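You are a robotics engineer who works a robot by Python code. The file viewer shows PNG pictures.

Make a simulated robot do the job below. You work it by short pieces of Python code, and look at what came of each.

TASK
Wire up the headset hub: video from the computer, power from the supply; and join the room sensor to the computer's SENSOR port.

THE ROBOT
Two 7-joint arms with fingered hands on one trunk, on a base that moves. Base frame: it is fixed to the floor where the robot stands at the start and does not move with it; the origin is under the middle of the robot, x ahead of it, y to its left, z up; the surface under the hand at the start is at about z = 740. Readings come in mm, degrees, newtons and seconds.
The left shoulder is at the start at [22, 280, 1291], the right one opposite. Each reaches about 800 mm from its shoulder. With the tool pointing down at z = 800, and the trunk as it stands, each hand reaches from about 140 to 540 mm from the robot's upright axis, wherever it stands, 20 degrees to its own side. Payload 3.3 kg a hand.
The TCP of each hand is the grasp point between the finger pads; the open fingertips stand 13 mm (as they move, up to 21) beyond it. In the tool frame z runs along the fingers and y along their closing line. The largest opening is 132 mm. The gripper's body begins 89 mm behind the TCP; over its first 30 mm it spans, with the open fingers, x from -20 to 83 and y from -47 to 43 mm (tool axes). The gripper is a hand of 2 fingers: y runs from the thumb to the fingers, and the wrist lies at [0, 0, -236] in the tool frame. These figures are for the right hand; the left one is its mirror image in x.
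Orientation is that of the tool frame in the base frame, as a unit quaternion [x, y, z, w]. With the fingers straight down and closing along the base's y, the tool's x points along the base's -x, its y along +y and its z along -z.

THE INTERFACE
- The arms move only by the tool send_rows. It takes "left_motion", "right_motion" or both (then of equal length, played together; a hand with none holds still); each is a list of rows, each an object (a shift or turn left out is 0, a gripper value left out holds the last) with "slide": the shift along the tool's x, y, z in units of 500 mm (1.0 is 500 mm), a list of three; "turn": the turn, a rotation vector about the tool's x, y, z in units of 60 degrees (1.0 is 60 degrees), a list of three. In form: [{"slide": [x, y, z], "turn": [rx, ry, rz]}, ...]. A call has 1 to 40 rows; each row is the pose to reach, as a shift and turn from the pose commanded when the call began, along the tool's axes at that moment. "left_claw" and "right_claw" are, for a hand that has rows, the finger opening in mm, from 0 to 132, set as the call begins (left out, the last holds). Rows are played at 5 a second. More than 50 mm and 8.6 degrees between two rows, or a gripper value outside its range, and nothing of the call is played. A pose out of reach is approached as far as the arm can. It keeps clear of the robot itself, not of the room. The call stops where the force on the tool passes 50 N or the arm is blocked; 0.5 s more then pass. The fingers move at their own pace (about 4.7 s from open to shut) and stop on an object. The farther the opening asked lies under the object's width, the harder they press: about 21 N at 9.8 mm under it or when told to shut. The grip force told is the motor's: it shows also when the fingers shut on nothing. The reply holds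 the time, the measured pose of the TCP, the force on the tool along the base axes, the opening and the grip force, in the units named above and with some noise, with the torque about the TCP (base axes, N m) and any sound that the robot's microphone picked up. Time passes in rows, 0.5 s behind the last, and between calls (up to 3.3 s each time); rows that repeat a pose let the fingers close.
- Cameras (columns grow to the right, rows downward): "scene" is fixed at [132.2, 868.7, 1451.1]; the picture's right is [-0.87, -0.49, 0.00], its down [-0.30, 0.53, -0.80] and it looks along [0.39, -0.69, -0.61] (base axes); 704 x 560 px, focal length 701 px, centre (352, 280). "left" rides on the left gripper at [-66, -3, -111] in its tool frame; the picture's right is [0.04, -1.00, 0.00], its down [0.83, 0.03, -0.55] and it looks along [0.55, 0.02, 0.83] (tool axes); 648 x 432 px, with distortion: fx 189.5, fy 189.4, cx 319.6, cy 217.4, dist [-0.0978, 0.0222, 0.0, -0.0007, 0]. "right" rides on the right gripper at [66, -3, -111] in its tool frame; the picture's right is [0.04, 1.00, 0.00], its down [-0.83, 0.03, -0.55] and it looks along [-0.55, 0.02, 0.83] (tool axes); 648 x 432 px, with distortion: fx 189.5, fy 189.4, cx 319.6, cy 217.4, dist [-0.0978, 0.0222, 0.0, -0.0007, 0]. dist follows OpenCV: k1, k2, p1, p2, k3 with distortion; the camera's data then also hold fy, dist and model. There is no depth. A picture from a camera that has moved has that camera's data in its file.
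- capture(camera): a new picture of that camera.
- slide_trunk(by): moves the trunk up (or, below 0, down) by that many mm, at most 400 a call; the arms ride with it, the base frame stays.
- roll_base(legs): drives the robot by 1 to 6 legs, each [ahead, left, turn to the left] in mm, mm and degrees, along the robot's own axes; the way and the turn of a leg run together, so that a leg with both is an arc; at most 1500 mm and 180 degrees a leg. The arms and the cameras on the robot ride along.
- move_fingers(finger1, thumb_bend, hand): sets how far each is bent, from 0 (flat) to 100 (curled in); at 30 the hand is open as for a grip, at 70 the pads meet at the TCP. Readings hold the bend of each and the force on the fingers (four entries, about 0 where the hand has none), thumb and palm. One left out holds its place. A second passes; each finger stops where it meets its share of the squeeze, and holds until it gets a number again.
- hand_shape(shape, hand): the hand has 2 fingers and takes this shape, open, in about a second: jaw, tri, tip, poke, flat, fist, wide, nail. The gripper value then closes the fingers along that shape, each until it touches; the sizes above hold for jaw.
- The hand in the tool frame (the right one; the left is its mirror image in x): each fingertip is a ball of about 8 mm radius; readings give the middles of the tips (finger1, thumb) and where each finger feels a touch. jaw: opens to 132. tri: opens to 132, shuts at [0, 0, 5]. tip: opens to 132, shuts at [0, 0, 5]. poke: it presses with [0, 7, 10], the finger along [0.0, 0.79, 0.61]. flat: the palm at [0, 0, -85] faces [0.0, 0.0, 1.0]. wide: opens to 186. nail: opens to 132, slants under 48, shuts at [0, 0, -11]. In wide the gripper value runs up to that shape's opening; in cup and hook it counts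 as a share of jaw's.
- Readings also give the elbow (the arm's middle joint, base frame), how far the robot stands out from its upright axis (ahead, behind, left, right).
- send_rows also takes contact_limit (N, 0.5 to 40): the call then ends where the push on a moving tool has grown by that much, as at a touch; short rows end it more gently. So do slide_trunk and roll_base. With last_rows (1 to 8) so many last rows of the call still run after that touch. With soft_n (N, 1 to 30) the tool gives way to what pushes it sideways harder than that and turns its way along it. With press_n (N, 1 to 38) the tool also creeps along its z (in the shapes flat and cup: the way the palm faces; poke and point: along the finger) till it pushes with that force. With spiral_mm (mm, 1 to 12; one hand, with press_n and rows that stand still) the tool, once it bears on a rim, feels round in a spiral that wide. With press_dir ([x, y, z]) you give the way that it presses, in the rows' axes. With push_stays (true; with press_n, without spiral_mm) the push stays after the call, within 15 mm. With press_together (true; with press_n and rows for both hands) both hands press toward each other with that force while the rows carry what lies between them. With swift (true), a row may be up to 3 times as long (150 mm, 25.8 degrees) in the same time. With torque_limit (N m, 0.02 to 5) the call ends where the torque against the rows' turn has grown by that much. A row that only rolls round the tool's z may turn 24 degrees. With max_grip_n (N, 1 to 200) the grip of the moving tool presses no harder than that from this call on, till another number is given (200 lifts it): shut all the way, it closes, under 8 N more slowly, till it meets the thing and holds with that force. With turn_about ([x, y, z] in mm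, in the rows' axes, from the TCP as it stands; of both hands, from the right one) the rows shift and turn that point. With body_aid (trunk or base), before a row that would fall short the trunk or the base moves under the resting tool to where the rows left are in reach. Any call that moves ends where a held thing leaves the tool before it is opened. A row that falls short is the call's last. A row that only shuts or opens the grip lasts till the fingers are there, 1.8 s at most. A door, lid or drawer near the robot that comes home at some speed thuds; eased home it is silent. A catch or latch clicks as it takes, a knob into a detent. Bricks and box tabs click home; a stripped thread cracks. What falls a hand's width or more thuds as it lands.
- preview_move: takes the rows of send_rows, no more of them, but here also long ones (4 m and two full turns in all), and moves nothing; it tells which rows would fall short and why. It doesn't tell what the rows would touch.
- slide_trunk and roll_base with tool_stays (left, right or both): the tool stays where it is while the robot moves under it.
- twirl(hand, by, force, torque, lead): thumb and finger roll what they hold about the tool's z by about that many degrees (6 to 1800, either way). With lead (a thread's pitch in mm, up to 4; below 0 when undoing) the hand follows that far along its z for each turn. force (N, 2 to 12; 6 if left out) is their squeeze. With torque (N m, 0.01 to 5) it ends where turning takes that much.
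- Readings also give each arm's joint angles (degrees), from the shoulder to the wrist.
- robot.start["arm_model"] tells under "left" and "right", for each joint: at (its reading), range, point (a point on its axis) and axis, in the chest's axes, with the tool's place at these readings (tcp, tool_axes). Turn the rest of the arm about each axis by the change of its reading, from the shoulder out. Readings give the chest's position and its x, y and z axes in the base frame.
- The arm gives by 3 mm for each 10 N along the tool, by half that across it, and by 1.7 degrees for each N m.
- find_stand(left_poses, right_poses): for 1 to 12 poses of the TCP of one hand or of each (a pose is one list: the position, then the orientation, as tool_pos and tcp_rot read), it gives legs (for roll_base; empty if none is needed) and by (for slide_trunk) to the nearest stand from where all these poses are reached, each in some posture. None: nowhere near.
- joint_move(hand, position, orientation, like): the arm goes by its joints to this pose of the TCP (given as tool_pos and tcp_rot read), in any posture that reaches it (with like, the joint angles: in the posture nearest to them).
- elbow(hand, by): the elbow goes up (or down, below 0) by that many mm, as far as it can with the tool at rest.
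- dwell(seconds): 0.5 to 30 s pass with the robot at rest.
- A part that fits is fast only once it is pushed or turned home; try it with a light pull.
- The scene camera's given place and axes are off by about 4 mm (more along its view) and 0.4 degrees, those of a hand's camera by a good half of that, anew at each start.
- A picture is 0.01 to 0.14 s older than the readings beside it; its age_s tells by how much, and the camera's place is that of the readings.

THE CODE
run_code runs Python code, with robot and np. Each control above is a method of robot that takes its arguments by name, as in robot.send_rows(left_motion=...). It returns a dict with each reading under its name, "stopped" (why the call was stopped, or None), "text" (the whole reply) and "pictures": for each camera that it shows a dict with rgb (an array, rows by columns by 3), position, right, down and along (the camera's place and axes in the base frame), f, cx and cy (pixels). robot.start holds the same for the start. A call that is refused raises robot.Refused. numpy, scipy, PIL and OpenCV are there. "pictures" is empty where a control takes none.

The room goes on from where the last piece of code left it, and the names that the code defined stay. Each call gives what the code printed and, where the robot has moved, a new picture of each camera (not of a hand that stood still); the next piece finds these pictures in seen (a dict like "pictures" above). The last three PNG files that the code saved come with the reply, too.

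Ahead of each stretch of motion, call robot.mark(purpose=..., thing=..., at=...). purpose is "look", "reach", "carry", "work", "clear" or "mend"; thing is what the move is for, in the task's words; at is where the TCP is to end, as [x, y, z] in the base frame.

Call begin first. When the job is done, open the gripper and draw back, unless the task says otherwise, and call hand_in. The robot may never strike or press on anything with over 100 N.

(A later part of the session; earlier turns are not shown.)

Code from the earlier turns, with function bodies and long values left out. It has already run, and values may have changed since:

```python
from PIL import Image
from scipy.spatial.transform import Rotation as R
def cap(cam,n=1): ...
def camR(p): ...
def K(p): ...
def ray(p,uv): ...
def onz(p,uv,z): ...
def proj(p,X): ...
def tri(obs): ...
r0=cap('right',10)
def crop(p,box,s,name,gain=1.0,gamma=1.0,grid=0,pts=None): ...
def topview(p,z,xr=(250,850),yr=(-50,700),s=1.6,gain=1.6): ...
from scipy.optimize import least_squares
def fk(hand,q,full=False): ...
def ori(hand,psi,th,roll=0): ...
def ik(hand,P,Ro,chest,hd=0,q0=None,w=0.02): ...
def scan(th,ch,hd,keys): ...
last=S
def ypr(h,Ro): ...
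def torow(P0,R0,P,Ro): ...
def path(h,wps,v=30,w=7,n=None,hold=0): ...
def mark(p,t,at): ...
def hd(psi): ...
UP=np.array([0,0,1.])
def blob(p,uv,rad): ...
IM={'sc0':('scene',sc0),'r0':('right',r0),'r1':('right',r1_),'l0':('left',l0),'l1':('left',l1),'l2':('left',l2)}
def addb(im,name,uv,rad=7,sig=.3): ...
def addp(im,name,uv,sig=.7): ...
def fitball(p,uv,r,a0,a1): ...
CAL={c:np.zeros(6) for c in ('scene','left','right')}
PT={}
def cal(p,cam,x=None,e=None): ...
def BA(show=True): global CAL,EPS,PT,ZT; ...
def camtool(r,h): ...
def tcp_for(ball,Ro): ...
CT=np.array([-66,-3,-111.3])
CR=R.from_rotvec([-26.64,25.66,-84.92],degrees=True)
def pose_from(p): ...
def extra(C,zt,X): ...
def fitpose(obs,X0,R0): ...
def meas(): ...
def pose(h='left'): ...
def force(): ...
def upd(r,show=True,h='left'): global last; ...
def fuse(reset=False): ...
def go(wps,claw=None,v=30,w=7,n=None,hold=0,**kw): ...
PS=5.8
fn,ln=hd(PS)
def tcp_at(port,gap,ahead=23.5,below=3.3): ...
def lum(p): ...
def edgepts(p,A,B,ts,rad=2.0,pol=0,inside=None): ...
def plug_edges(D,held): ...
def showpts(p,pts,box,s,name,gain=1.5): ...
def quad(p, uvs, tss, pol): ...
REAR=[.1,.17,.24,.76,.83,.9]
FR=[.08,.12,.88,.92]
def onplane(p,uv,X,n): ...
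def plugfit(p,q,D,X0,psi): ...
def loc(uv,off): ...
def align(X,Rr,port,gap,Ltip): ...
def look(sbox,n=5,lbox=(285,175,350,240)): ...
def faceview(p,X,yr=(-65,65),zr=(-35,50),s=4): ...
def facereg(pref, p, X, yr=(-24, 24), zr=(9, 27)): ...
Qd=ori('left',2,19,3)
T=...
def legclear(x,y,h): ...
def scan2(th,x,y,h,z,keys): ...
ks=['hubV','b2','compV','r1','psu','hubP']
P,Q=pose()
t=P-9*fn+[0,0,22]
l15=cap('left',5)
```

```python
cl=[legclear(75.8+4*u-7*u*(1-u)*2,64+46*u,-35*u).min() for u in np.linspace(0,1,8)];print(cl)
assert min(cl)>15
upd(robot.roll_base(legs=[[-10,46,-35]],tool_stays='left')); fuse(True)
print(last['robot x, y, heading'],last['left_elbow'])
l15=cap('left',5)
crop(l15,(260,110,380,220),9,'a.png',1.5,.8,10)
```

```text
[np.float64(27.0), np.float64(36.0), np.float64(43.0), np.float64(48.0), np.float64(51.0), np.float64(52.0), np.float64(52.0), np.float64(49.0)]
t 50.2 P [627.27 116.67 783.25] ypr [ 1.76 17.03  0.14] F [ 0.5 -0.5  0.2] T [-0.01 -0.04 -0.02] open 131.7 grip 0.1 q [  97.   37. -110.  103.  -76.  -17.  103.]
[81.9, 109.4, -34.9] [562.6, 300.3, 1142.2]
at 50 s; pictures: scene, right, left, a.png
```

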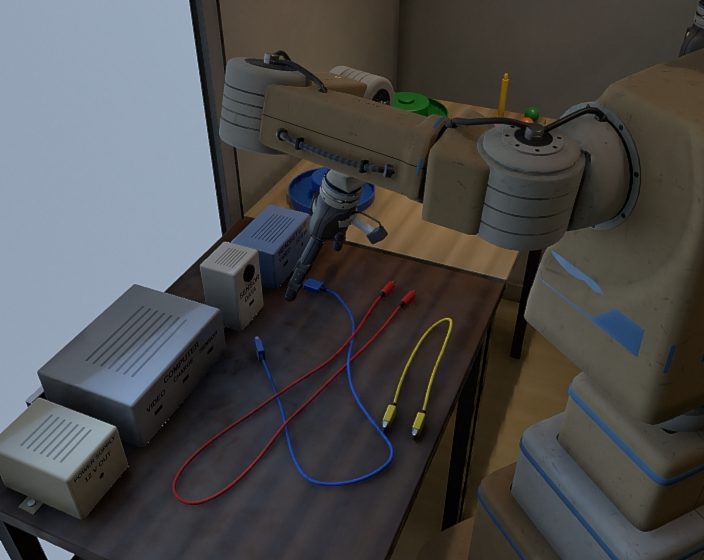

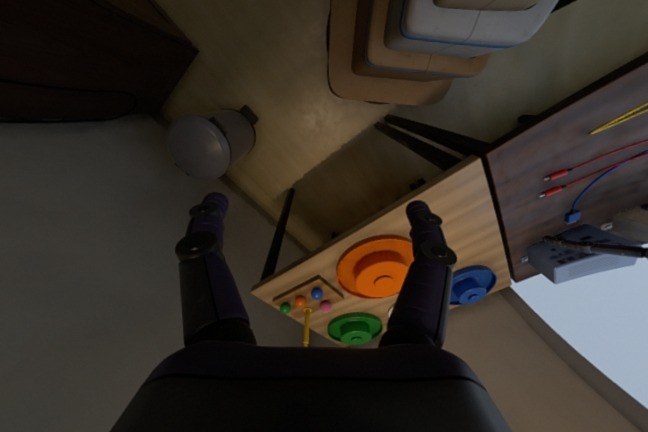

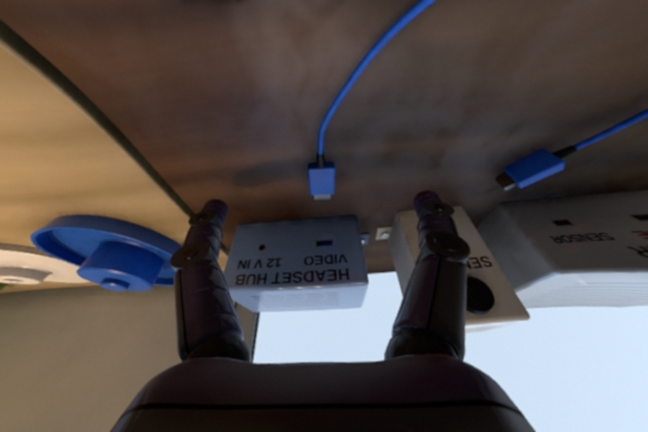

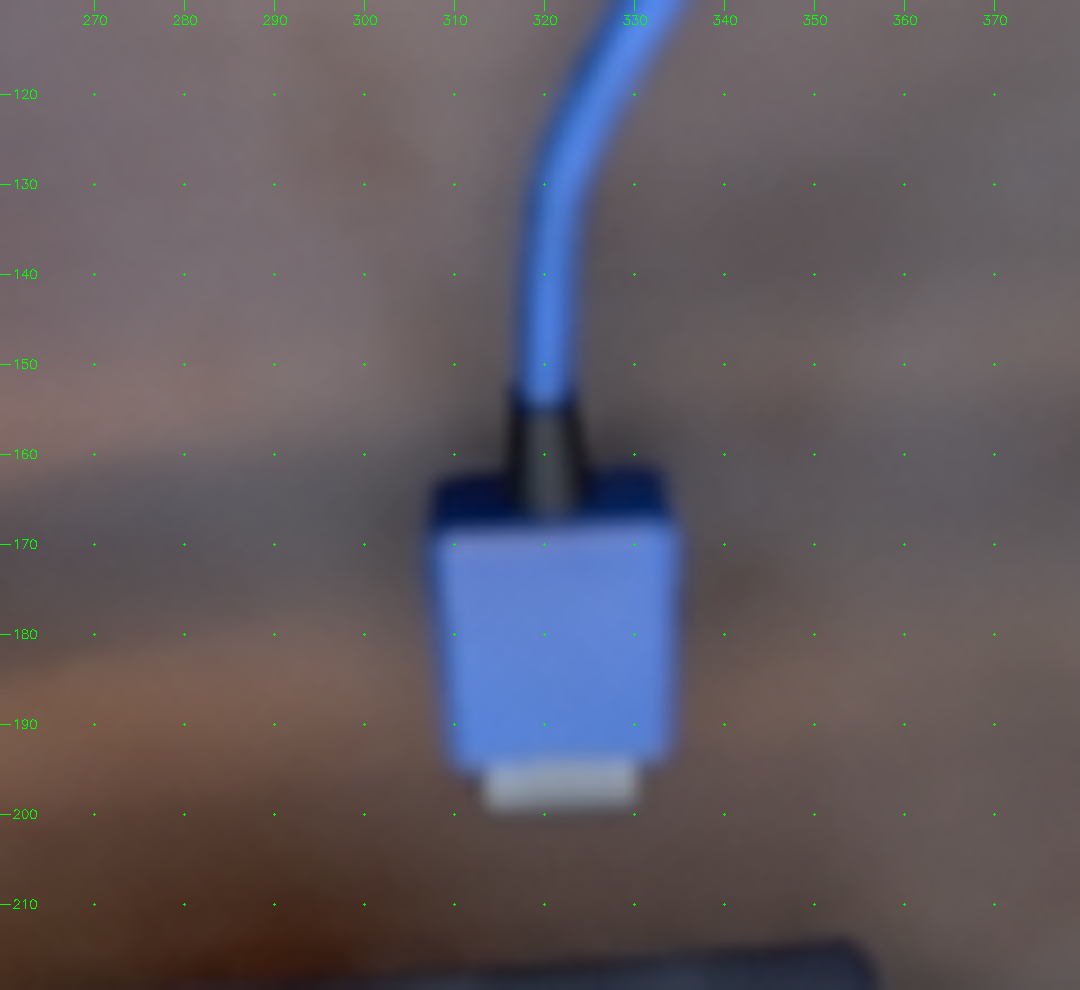

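```python
IM['l15']=('left',l15)
addb('l15','hubV',(324,243),(13,6));addb('l15','hubP',(262,247),6);addb('l15','compS',(561,223),(13,7),.5)
BA(False);print(CAL['left'],ZT,PT['hubV'],EPS['l15'])
lc=cal(l15,'left',e=EPS['l15'])
FULL=np.linspace(.15,.85,7)
q,_=quad(l15,[(307.3,168.5),(335,167.5),(334,193.7),(309.5,195)],[REAR,FULL,FR,FULL],-1)
def flat(p,q,z):
    cs=np.array([onz(p,u,z) for u in q]); rear=(cs[0]+cs[1])/2; d=(cs[2]+cs[3])/2-rear
    psi=np.degrees(np.arctan2(d[1],d[0])); print('rear',rear,'psi',round(psi,1),'L',np.linalg.norm(d).round(1),'W',np.linalg.norm(cs[0]-cs[1]).round(1),np.linalg.norm(cs[2]-cs[3]).round(1)); return rear,psi
rear,psi=flat(lc,q,ZT+9.7)
THN=4
f,l=hd(psi);Rg=ori('left',psi,THN)
g=rear+10*f; t=g+.7*f; t[2]=764
mark('reach','video lead plug',[t[0],t[1],741])
go([(t,Rg)],claw=30,n=12,hold=5)
print(last['left_fingertips'])
l16=cap('left',5);sc16=cap('scene',5)
crop(l16,(220,150,420,290),6,'a.png',1.8,.8,10)
crop(sc16,(280,235,350,305),14,'b.png',2.2,.8,10)
```

```text
[ 0.59 -0.66  2.21 -0.14  0.05  0.09] 741.5391252914776 [684.89 121.15 774.02] [ 0.16 -0.31  0.79  0.04 -0.03 -0.  ]
rear [617.9  119.48 751.24] psi 1.1 L 27.1 W 19.4 18.8
t 54.3 P [630.82 119.14 763.27] ypr [ 1.16  4.28 -0.11] F [ 0.03  0.01 -0.15] T [-0.01 -0.01 -0.02] open 31.1 grip 0.1 q [  98.   38. -113.   90.  -69.   -1.   88.]
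[[-0.3, 22.7, -10.9], [-0.5, -25.0, -10.9]]
at 54 s; pictures: scene, left, a.png, b.png
```

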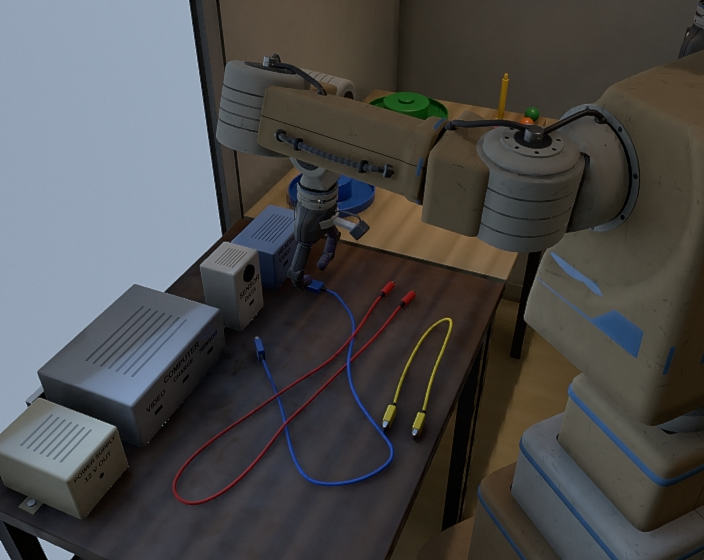

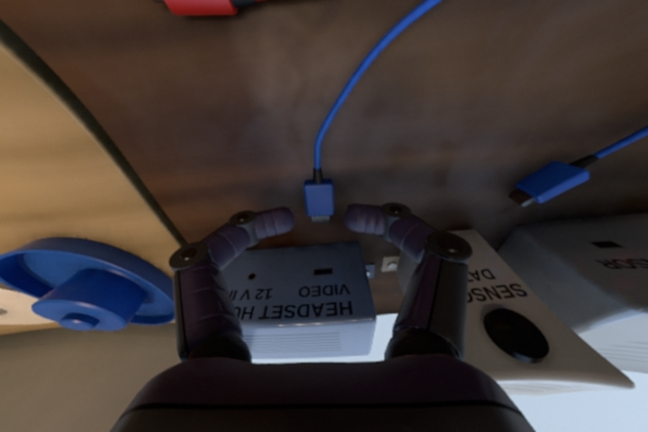

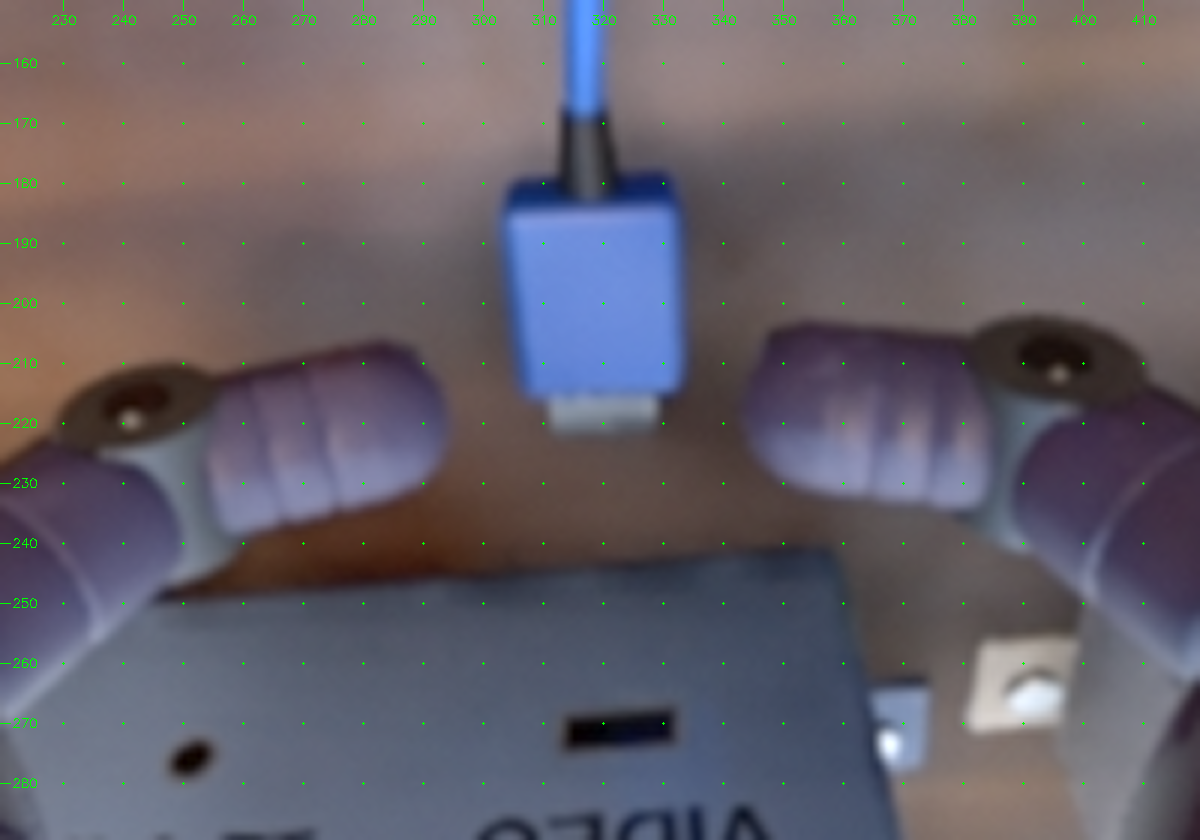

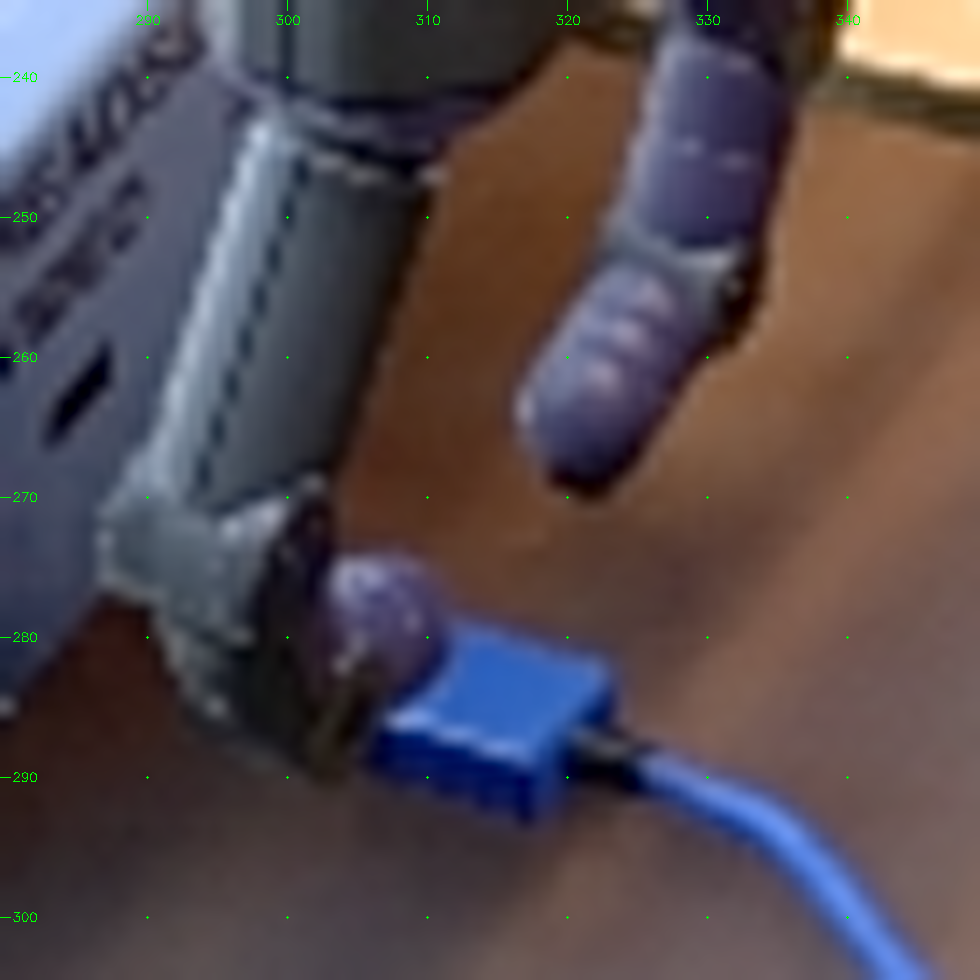

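```python
IM['l16']=('left',l16)
addb('l16','hubV',(322.5,271),(14,6));addb('l16','hubP',(251,276),7);addb('l16','compS',(606,244),(20,8),.6)
BA(False);print(CAL['left'],ZT,PT['hubV'],EPS['l16'])
def asif(p):
    # the picture with its camera put where the tracked pose says
    P,Q=pose(); q=dict(p); q['position']=P+Q.apply(CT); q['right'],q['down'],q['along']=(Q*CR).as_matrix().T; return cal(q,'left')
q16,_=quad(l16,[(303.7,184.5),(333.5,183.3),(333,214.5),(306.5,215.7)],[REAR,FULL,FR,FULL],-1)
rear,psi=flat(asif(l16),q16,ZT+9.7)
f,l=hd(psi);Rg=ori('left',psi,THN)
t=rear+10.7*f-1.1*l; t[2]=742.5
mark('reach','video lead plug',t-[0,0,3])
go([(t+[0,0,8],Rg),(t,Rg)],v=7)
go([(t,None)],n=2,hold=3,press_n=4)
P,Q=pose()
go([(P,None)],n=2,hold=8,claw=0,press_n=4,max_grip_n=6)
print(last['left_fingertips'],last.get('left_touch'),last['left_finger forces'])
l17,sc17=look((285,255,345,310),5,(275,170,370,255))
```

```text
[ 0.58 -0.38  2.27 -0.13  0.05  0.08] 741.9412602318307 [684.83 121.28 774.39] [-0.17 -0.09  0.16  0.01 -0.04  0.  ]
rear [618.43 119.71 751.64] psi 2.7 L 26.7 W 18.7 19.2
t 55.5 P [628.86 118.53 742.91] ypr [3.   4.03 0.14] F [1.  0.7 0.1] T [0.02 0.02 0.03] open 31.1 grip 0.1 q [  94.   36. -114.   87.  -68.   -2.   89.]
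t 56.8 P [628.77 119.44 737.13] ypr [2.9  4.01 0.12] F [ 0.18 -0.38  0.08] T [ 0.   -0.01  0.05] open 31.2 grip 0.2 q [  94.   36. -114.   86.  -67.   -2.   88.]
t 59.5 P [627.96 119.25 736.44] ypr [2.91 3.97 0.1 ] F [-0.39 -0.04  3.52] T [-0.03  0.06  0.  ] open 18.3 grip 5.9 q [  93.   36. -114.   86.  -67.   -2.   88.]
[[0.1, 14.8, -12.3], [0.0, -19.5, -12.4]] [[-1.0, 10.6, -9.4], [-1.6, -13.2, -11.0]] [6.6, 0.0, 0.0, 0.1, 5.5, 0.0]
at 60 s; pictures: scene, left
```

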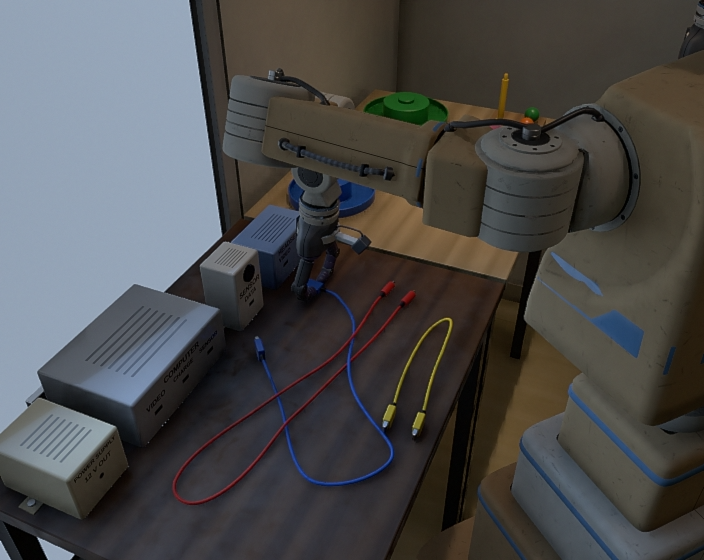

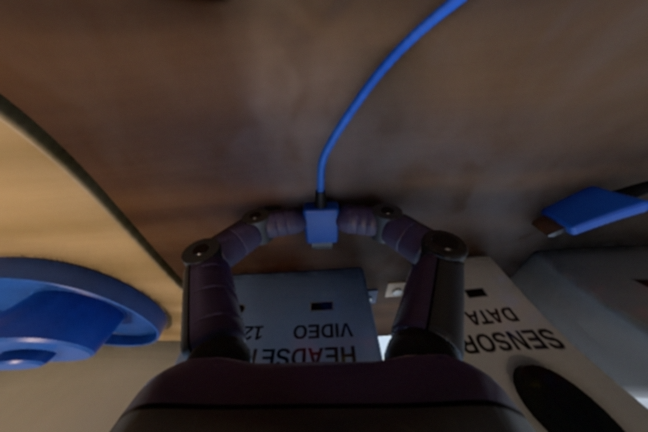

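```python
def look(sbox,n=5,lbox=(280,180,365,265)):
    a=cap('left',n); b=cap('scene',n)
    A=crop(a,lbox,720/(lbox[3]-lbox[1]),None,1.8,.75,10); B=crop(b,sbox,720/(sbox[3]-sbox[1]),None,2.2,.75,10)
    h=min(len(A),len(B)); Image.fromarray(np.hstack([A[:h],B[:h]])).save('a.png'); return a,b
crop(l17,(280,180,365,265),10,'b.png',1.8,.75,10)
P,Q=pose()
go([(P,None)],n=2,hold=3,claw=0,press_n=4,max_grip_n=200)
print(last['left_fingertips'],last.get('left_touch'),last['left_finger forces'])
P,Q=pose(); Rp=ori('left',PS,THN)
def tcp_nail(port,gap,ahead=26.5,below=3.5,side=2): return np.array(port)-(gap+ahead)*fn+below*UP-side*ln+12.5*Rp.apply([0,0,1])
t=tcp_nail(PT['hubV'],10)
mark('carry','video lead plug to hub VIDEO',t)
go([(P+[0,0,14],None),(t,Rp)],v=8)
print(last['left_fingertips'],last.get('left_touch'),last['left_finger forces'])
l18,sc18=look((272,240,327,295),8)
```

```text
t 60.7 P [628.11 119.25 736.64] ypr [2.91 3.97 0.1 ] F [-0.48 -0.5   4.36] T [ 0.    0.04 -0.01] open 16.4 grip 20.9 q [  93.   36. -114.   86.  -67.   -2.   88.]
[[0.1, 14.8, -12.3], [-0.6, -17.2, -12.6]] [[0.0, 9.8, -8.2], [-0.5, -11.8, -9.2]] [19.9, 0.0, 0.0, 0.0, 19.5, 0.1]
t 62.4 P [650.77 114.69 765.09] ypr [5.81 3.69 0.14] F [ 1.1 -0.2  0.5] T [ 0.    0.02 -0.04] open 15.6 grip 21.4 q [  97.   35. -112.   81.  -70.    2.   87.]
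[[0.1, 14.8, -12.3], [-0.6, -17.2, -12.6]] [[1.3, 8.6, -8.2], [-1.4, -11.7, -10.2]] [17.2, 0.0, 0.0, 0.0, 17.3, 0.0]
at 63 s; pictures: scene, left, b.png, a.png
```

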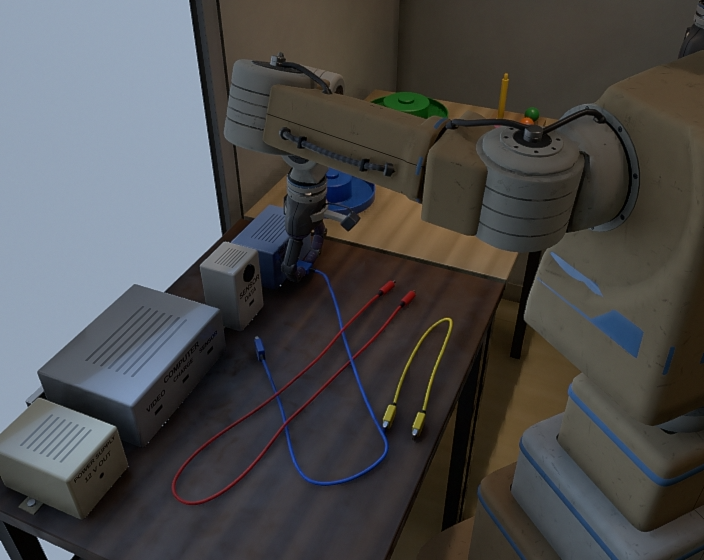

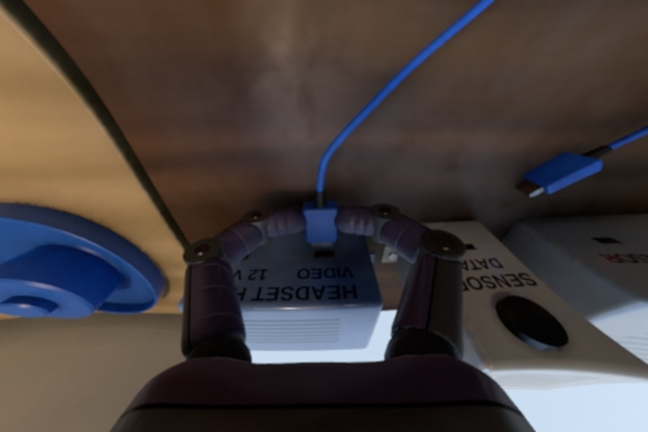

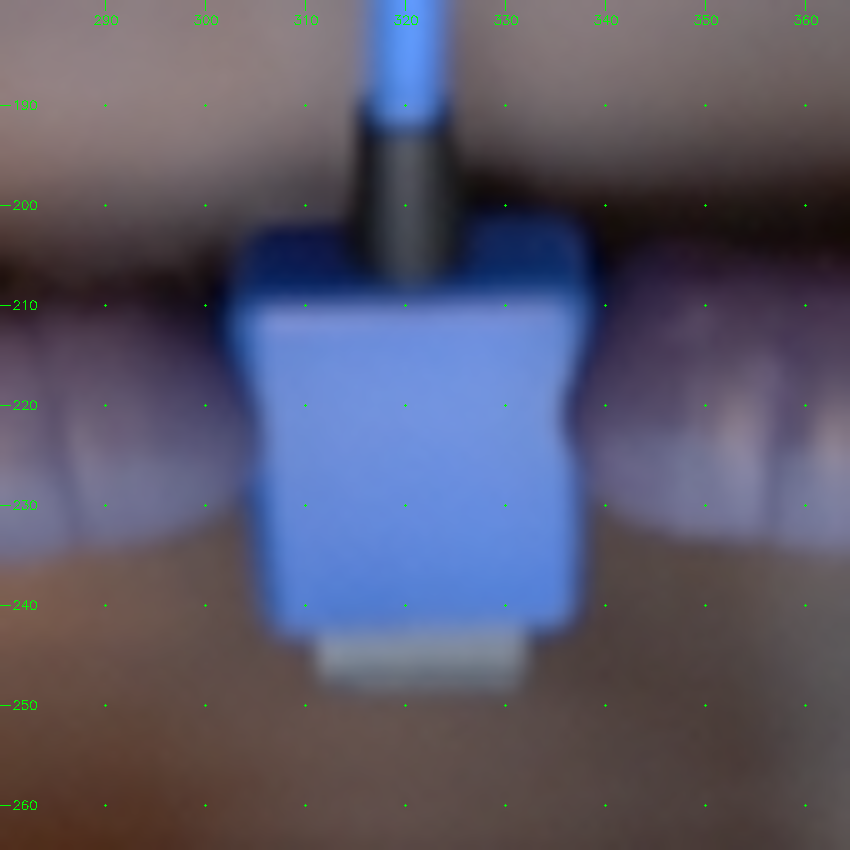

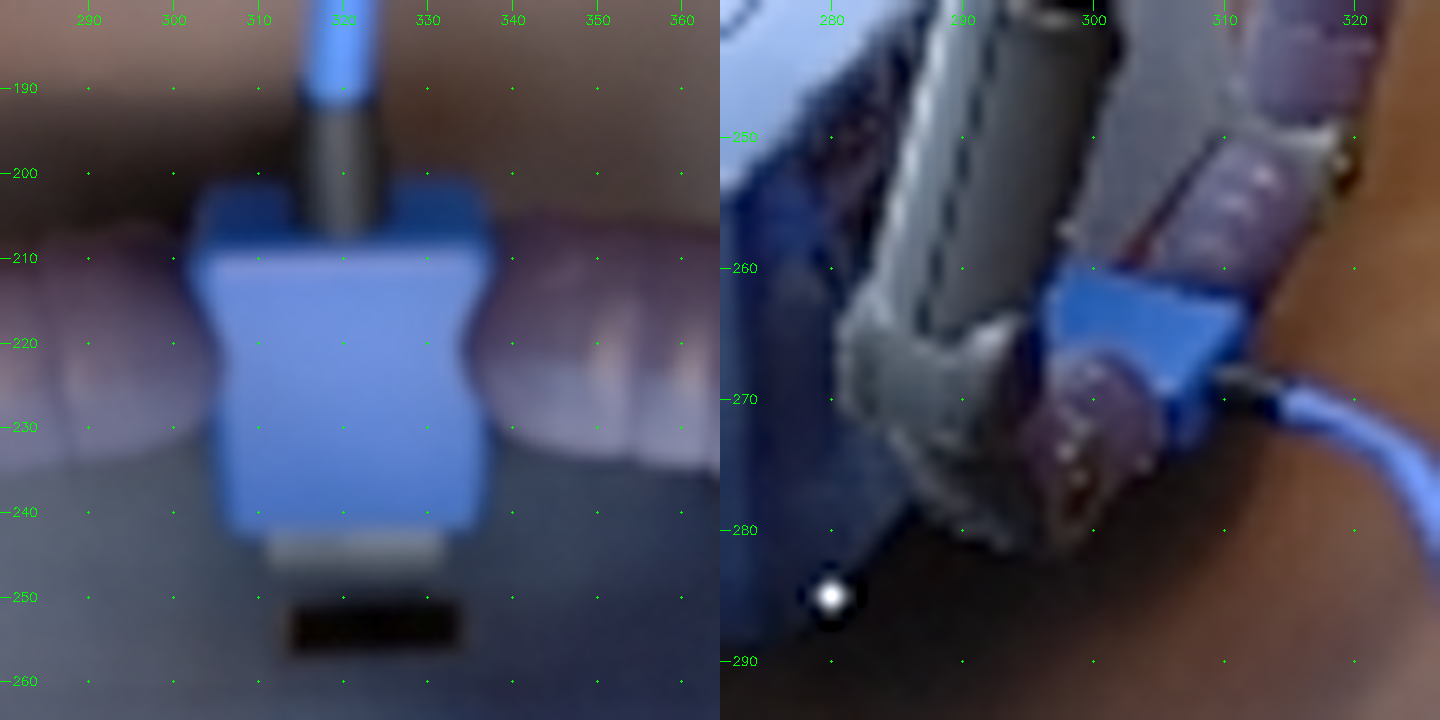

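```python
IM['l18']=('left',l18)
uvp=addb('l18','hubV',(323.7,253.7),(13,5));addb('l18','compS',(606,240),(20,8),.6);addb('l18','sens',(470,246),(7,7),30)
BA(False);print(CAL['left'],ZT,PT['hubV'],EPS['l18'],uvp)
SIDE2=[.05,.09,.65,.72,.8,.87]
q17,_=quad(l17,[(302.3,209.7),(338.3,208.7),(337,242),(306.3,243.3)],[REAR,SIDE2,FR,[1-s for s in SIDE2]],-1)
q18,pp=quad(l18,[(302.5,209.3),(337.7,208.2),(336.5,241.7),(306,243)],[REAR,SIDE2,FR,[1-s for s in SIDE2]],-1)
print(q17,q18)
lc=cal(l18,'left',e=EPS['l18'])
DB=(9.55,4.7,26.9,35.3)
c17=cal(l17,'left');flat(c17,q17,ZT+9.7);print('tongue',onz(c17,(321.5,248.7),ZT+6.8))
for p,q,ps in ((cal(l16,'left',e=EPS['l16']),q16,2),(c17,q17,2),(lc,q18,6)):
    X,Rr,e=plugfit(p,q,DB,pose_from(p)[0],ps);print(X,Rr.as_euler('ZYX',degrees=True),np.abs(e).max(),proj(p,X+Rr.apply([DB[3],0,1.8])))
port=onplane(lc,uvp,PT['hubV'],fn)
tip=X+Rr.apply([DB[3],0,0]);d=port-tip;print(d@fn,d@ln,d[2],pose()[0])
```

```text
[ 0.54 -0.18  1.99 -0.13  0.05  0.09] 742.0827717063363 [684.82 121.06 774.56] [ 0.29  0.2  -0.08 -0.02  0.03  0.  ] [323.95 253.43]
[[302.76 210.27]
 [337.9  209.29]
 [336.41 242.07]
 [308.14 243.15]] [[302.04 209.84]
 [336.76 208.84]
 [336.   241.79]
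 [307.88 242.62]]
rear [618.64 120.38 751.78] psi 3.5 L 26.8 W 20.3 18.8
tongue [654.36 121.7  748.88]
[619.41 118.98 745.57] [ 2.76 -0.49  1.09] 0.1930261907549493 [321.26 221.35]
[615.91 120.36 750.68] [3.4  2.62 0.8 ] 0.6230163906942607 [322.69 247.66]
[638.57 114.9  778.57] [6.92 2.31 1.98] 0.5819522281515219 [322.57 247.34]
11.375910103823879 0.7044410814839829 -2.6617552684735983 [650.12 115.21 765.18]
at 63 s; pictures: none, as the robot has not moved
```

```python
IM['l17']=('left',l17)
print(addb('l17','hubV',(321,306),(15,7)),addb('l17','sens',(476,293),(9,7),30))
BA(False);print(CAL['left'],ZT,PT['hubV'],EPS['l17'],EPS['l18'])
c17=cal(l17,'left',e=EPS['l17']);lc=cal(l18,'left',e=EPS['l18'])
def inhand(pref,qref,ztop,p,q,H=4.85):
    # model = the corners as seen on the table; refit in the new picture with little freedom in depth
    cs=np.array([onz(pref,u,ztop) for u in qref]); rear=(cs[0]+cs[1])/2; d=(cs[2]+cs[3])/2-rear; w=cs[1]-cs[0]+cs[2]-cs[3]
    psi=(np.degrees(np.arctan2(d[1],d[0]))+2*(np.degrees(np.arctan2(-w[0],w[1]))))/3
    R0=R.from_euler('z',psi,degrees=True); X0=rear-H*UP; M=R0.inv().apply(cs-X0)
    Rc=R.from_matrix(camR(p)@camR(pref).T); X1=p['position']+Rc.apply(X0-pref['position']); R1=Rc*R0; G=np.array([10,0,3.])
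    def mk(x):
        Rr=R1*R.from_rotvec(x[3:],degrees=True); return X1+R1.apply(G+x[:3])-Rr.apply(G),Rr
    def fn_(x):
        X,Rr=mk(x); return np.r_[((proj(p,X+Rr.apply(M))-q)/[.6,.2]).ravel(),x[:3]/[.4,1,.5],x[3:]/[2,2,1.5]]
    s=least_squares(fn_,np.zeros(6)); print('psi0',round(psi,1),'slip',s.x); return mk(s.x)
X,Rr=inhand(c17,q17,ZT+9.7,lc,q18)
port=onplane(lc,uvp,PT['hubV'],fn)
print(proj(lc,X+Rr.apply([35.6,0,1.9])))
t,Qi=align(X,Rr,port,2,35.6);print(t,ypr('left',Qi))
```

```text
[321.29 305.76] [475.45 292.49]
[ 0.47 -0.36  2.6  -0.12  0.07  0.1 ] 741.8847223180775 [684.82 121.21 774.35] [-0.34 -0.36  0.14  0.03 -0.02  0.01] [ 0.42  0.3  -0.1  -0.03  0.04 -0.  ]
psi0 3.0 slip [-0.15 -0.37 -0.25  0.87 -0.03  0.5 ]
[322.08 248.41]
plug ypr [6.35 0.11 0.97] port-tip (fwd,left,up) [ 9.12  1.13 -1.5 ]
[657.09 117.11 763.65] [ 5.26  3.96 -0.9 ]
at 63 s; pictures: none, as the robot has not moved
```

```python
t[2]=763.9; Qi=ori('left',5.4,4,-.5); Pface=t+2*fn
mark('work','push video plug into hub VIDEO',Pface+9*fn)
go([(t-1*fn,Qi),(Pface+7*fn,Qi)],v=1.5,contact_limit=4)
print('in',(meas()[0]-Pface)@np.array([fn,ln,UP]).T,last['left_fingertips'],last['left_finger forces'])
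l19,sc19=look((272,240,327,295),8)
```

```text
t 65.3 P [659.89 118.67 762.73] ypr [ 5.27  4.12 -0.47] F [-1.9  0.1  0.8] T [ 0.01 -0.04  0.  ] open 15.5 grip 20.9 q [  96.   36. -113.   79.  -69.    2.   84.]
    ["stopped in row 11 (left hand): the force on the tool changed by as much as was asked; the commanded pose now lies on the row's line, as far along as the tool got"]
in [ 0.94  1.27 -1.17] [[0.1, 14.8, -12.3], [-0.6, -17.2, -12.6]] [17.8, 0.0, 0.0, 0.0, 17.5, 0.1]
at 65 s; pictures: scene, left, a.png
```

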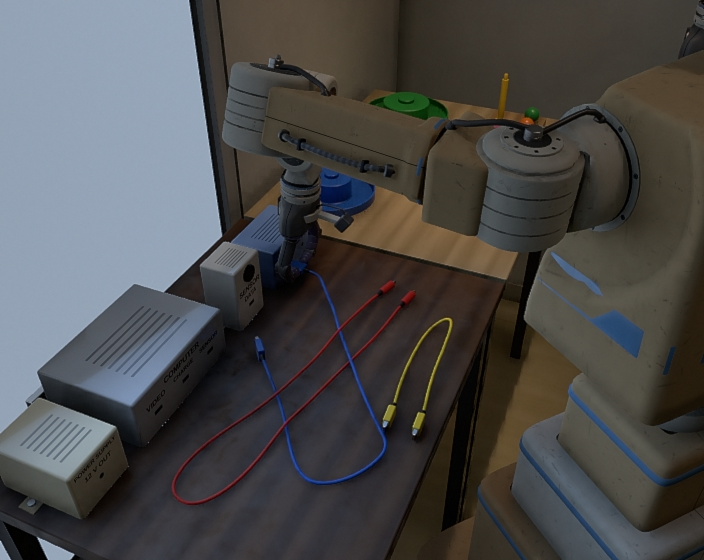

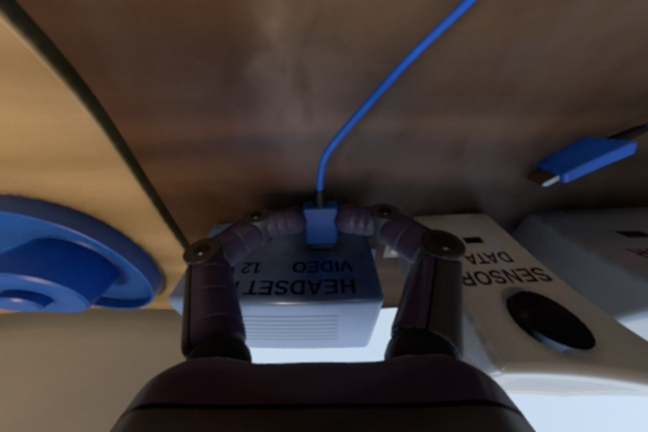

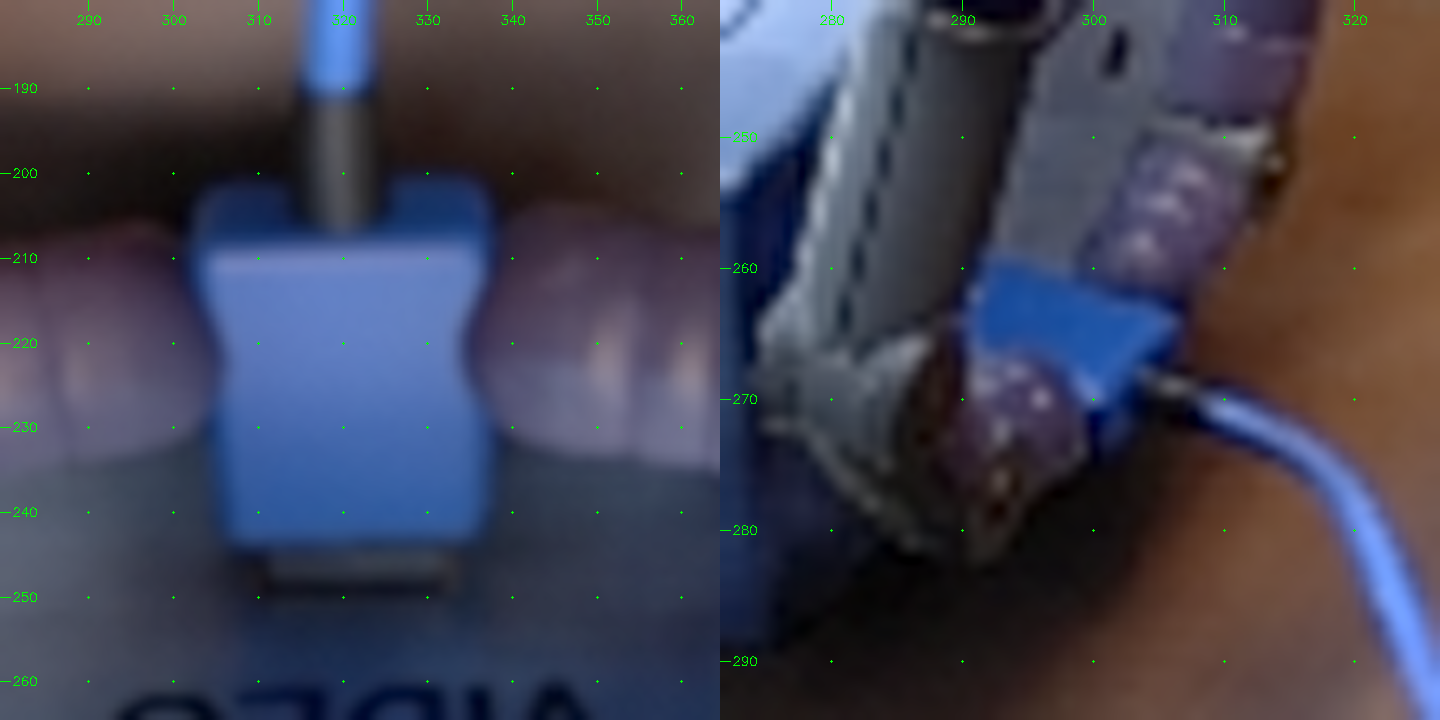

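```python
P,Q=pose()
go([(P+1.0*UP+.3*fn,None),(P+1.0*UP+12*fn,None)],v=1,contact_limit=11)
print('in',(meas()[0]-Pface)@np.array([fn,ln,UP]).T,last['left_fingertips'],last['left_finger forces'])
l20,sc20=look((272,240,327,295),8)
```

```text
t 68.6 P [667.44 118.18 764.71] ypr [ 5.18  4.01 -0.46] F [-12.3  -0.8   0.6] T [ 0.01 -0.12  0.01] open 15.2 grip 20.7 q [  96.   35. -113.   76.  -69.    4.   82.]
    ['heard: snap']
in [8.41 0.02 0.81] [[0.1, 14.8, -10.7], [-0.6, -17.2, -12.6]] [18.1, 0.1, 0.0, 0.0, 18.5, 0.0]
at 69 s; pictures: scene, left, a.png
```

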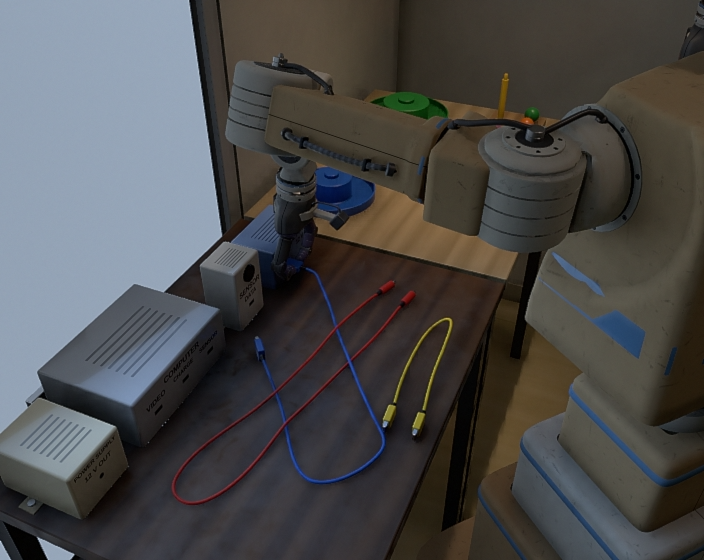

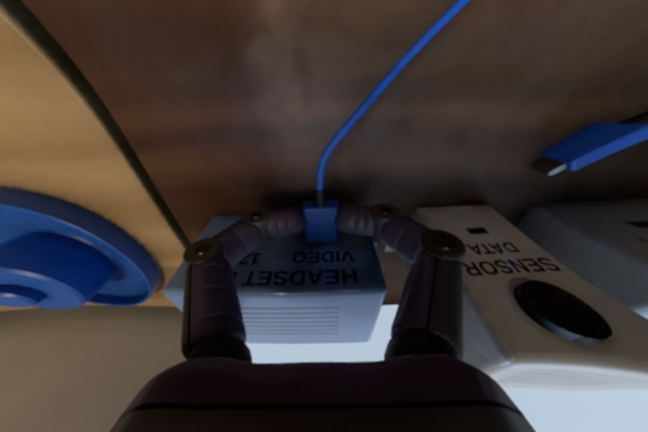

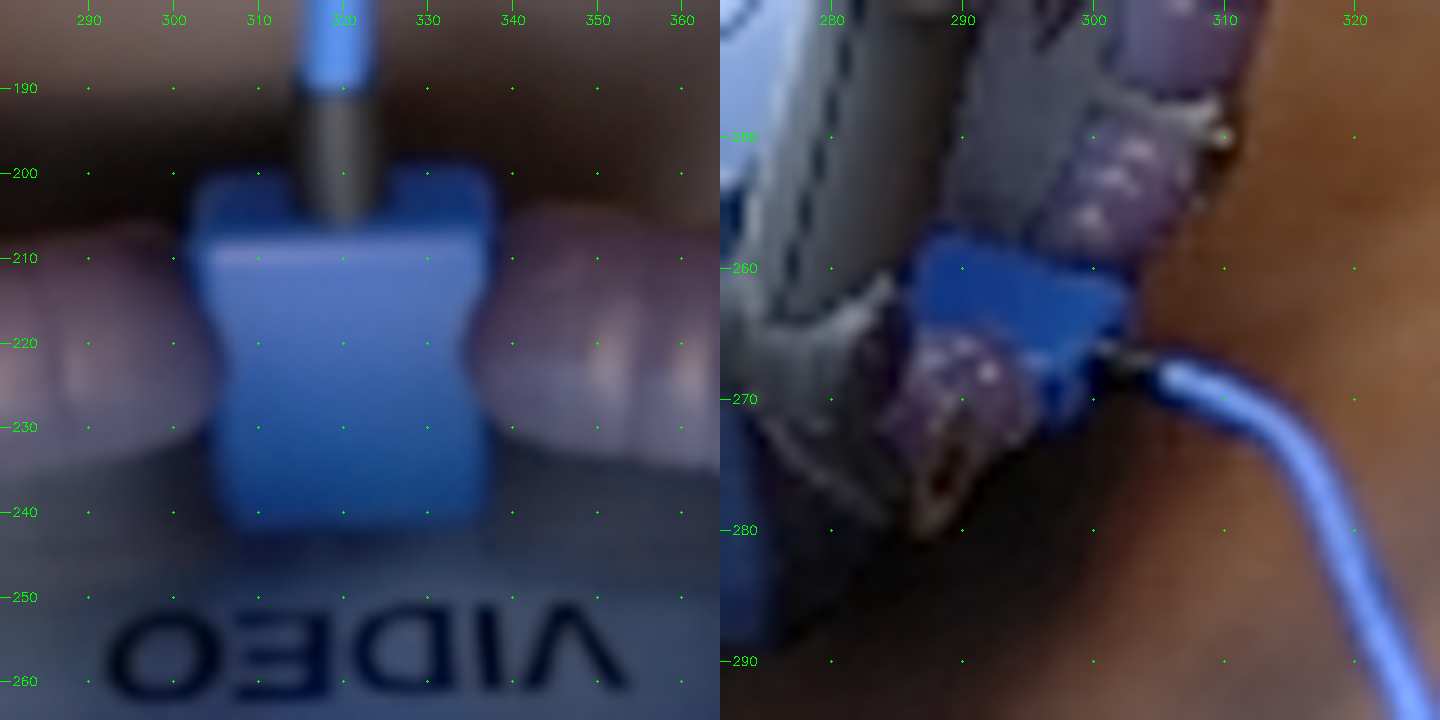

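```python
P,Q=pose()
mark('work','light pull on video plug',P-6.5*fn)
go([(P-6.5*fn,None)],v=1.5,hold=2)
print('in',(meas()[0]-Pface)@np.array([fn,ln,UP]).T)
l21,sc21=look((272,240,327,295),8)
ref=cal(l18,'left',e=EPS['l18'])
def gapcheck(p,uvfront):
    # distance of the housing's front top edge from the face, given that it is 4.85 above the port's middle
    c=facereg(ref,cal(p,'left'),PT['hubV']); X=onz(c,uvfront,PT['hubV'][2]+4.85); return (PT['hubV']-X)@fn
print(gapcheck(l20,(321.5,241.5)))
```

```text
t 70.3 P [666.75 117.81 764.94] ypr [ 5.35  4.12 -0.52] F [ 3.15 -1.05  0.96] T [ 0.   -0.02 -0.03] open 15.2 grip 20.7 q [  96.   36. -112.   78.  -70.    3.   83.]
in [ 7.68 -0.28  1.04]
reg [ 0.1  -0.99  0.9 ] 0.96
0.7773599514540682
at 70 s; pictures: scene, a.png
```

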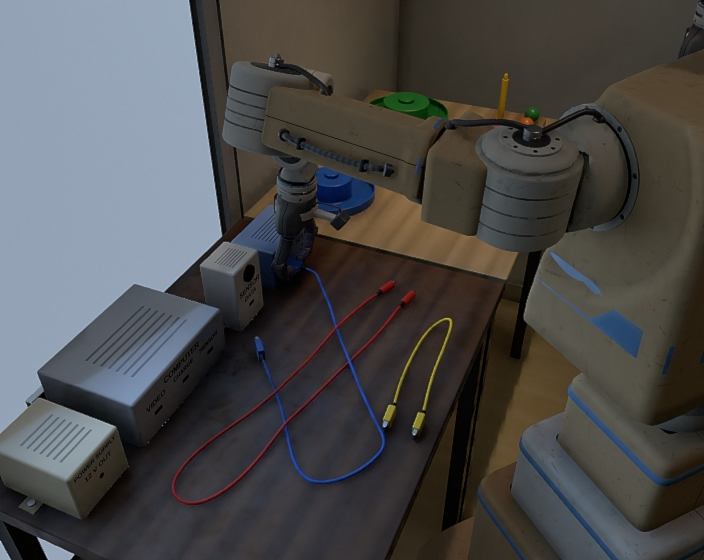

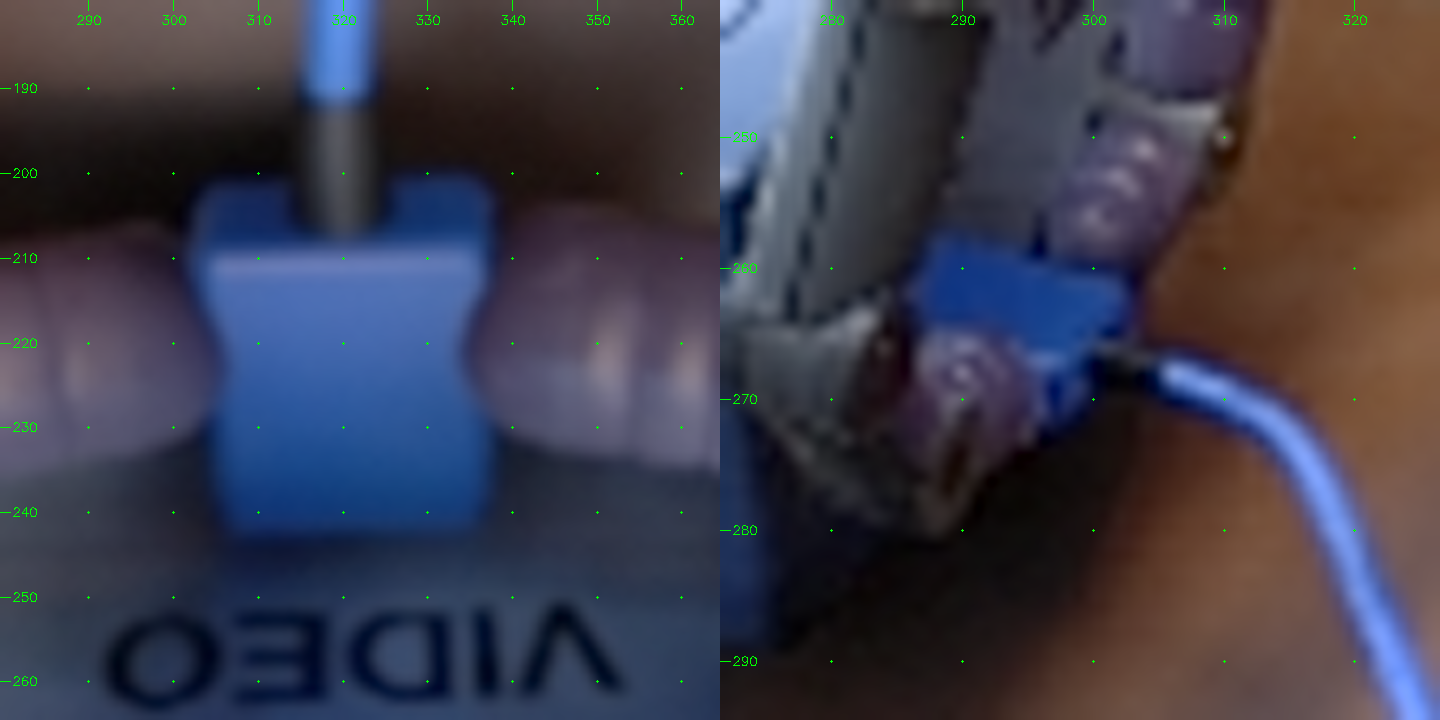

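```python
def intool(uv,x=0):
    p=dict(l16);p['position']=CT.copy();p['right'],p['down'],p['along']=CR.as_matrix().T;p=cal(p,'left');return onplane(p,uv,np.array([x,0,0.]),np.array([1.,0,0]))
print('knuckles',intool((168,258),-10),intool((472,250),-10),intool((410,212),-9))
P,Q=pose()
mark('clear','video lead plug at hub',P+[-25,0,40])
go([(P+1.2*fn,None)],claw=40,n=2,hold=4)
print(last['left_fingertips'])
f,l=hd(-44.5); Rt_=ori('left',0,THN)
def tcp_tip(ball,Ro,i): 
    v=np.array(last['left_fingertips'][i],float); v[0]=0; return np.array(ball)-Ro.apply(v)
g2=PT['b2r']+12*f; g2[2]=758
t=tcp_tip(g2-19*l,Rt_,0)
mark('reach','second video lead plug',t)
go([(P+[-4,0,22],None),(P+[-30,40,42],None),(t+[0,-15,42],Rt_),(t+[0,0,16],Rt_),(t,Rt_)],v=20)
print(last['left_fingertips'])
l22,sc22=look((225,305,305,385),5,(250,160,370,280))
```

```text
knuckles [-10.    64.64 -54.17] [-10.   -64.82 -55.21] [ -9.   -50.97 -23.  ]
t 72.7 P [665.46 119.02 764.15] ypr [ 5.24  3.96 -0.55] F [ 0.    0.18 -0.12] T [0.01 0.   0.03] open 40.3 grip 0.0 q [  96.   36. -112.   78.  -70.    3.   83.]
[[0.0, 28.4, -11.4], [0.2, -30.1, -10.3]]
t 76.4 P [604.83 306.35 746.66] ypr [ 0.2   4.02 -0.26] F [ 0.2  0.4 -0.4] T [ 0.03 -0.03  0.01] open 40.3 grip 0.0 q [  99.   74. -118.  112.  -67.  -10.   71.]
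[[0.0, 28.4, -11.4], [0.2, -30.1, -10.3]]
at 76 s; pictures: scene, left, a.png
```

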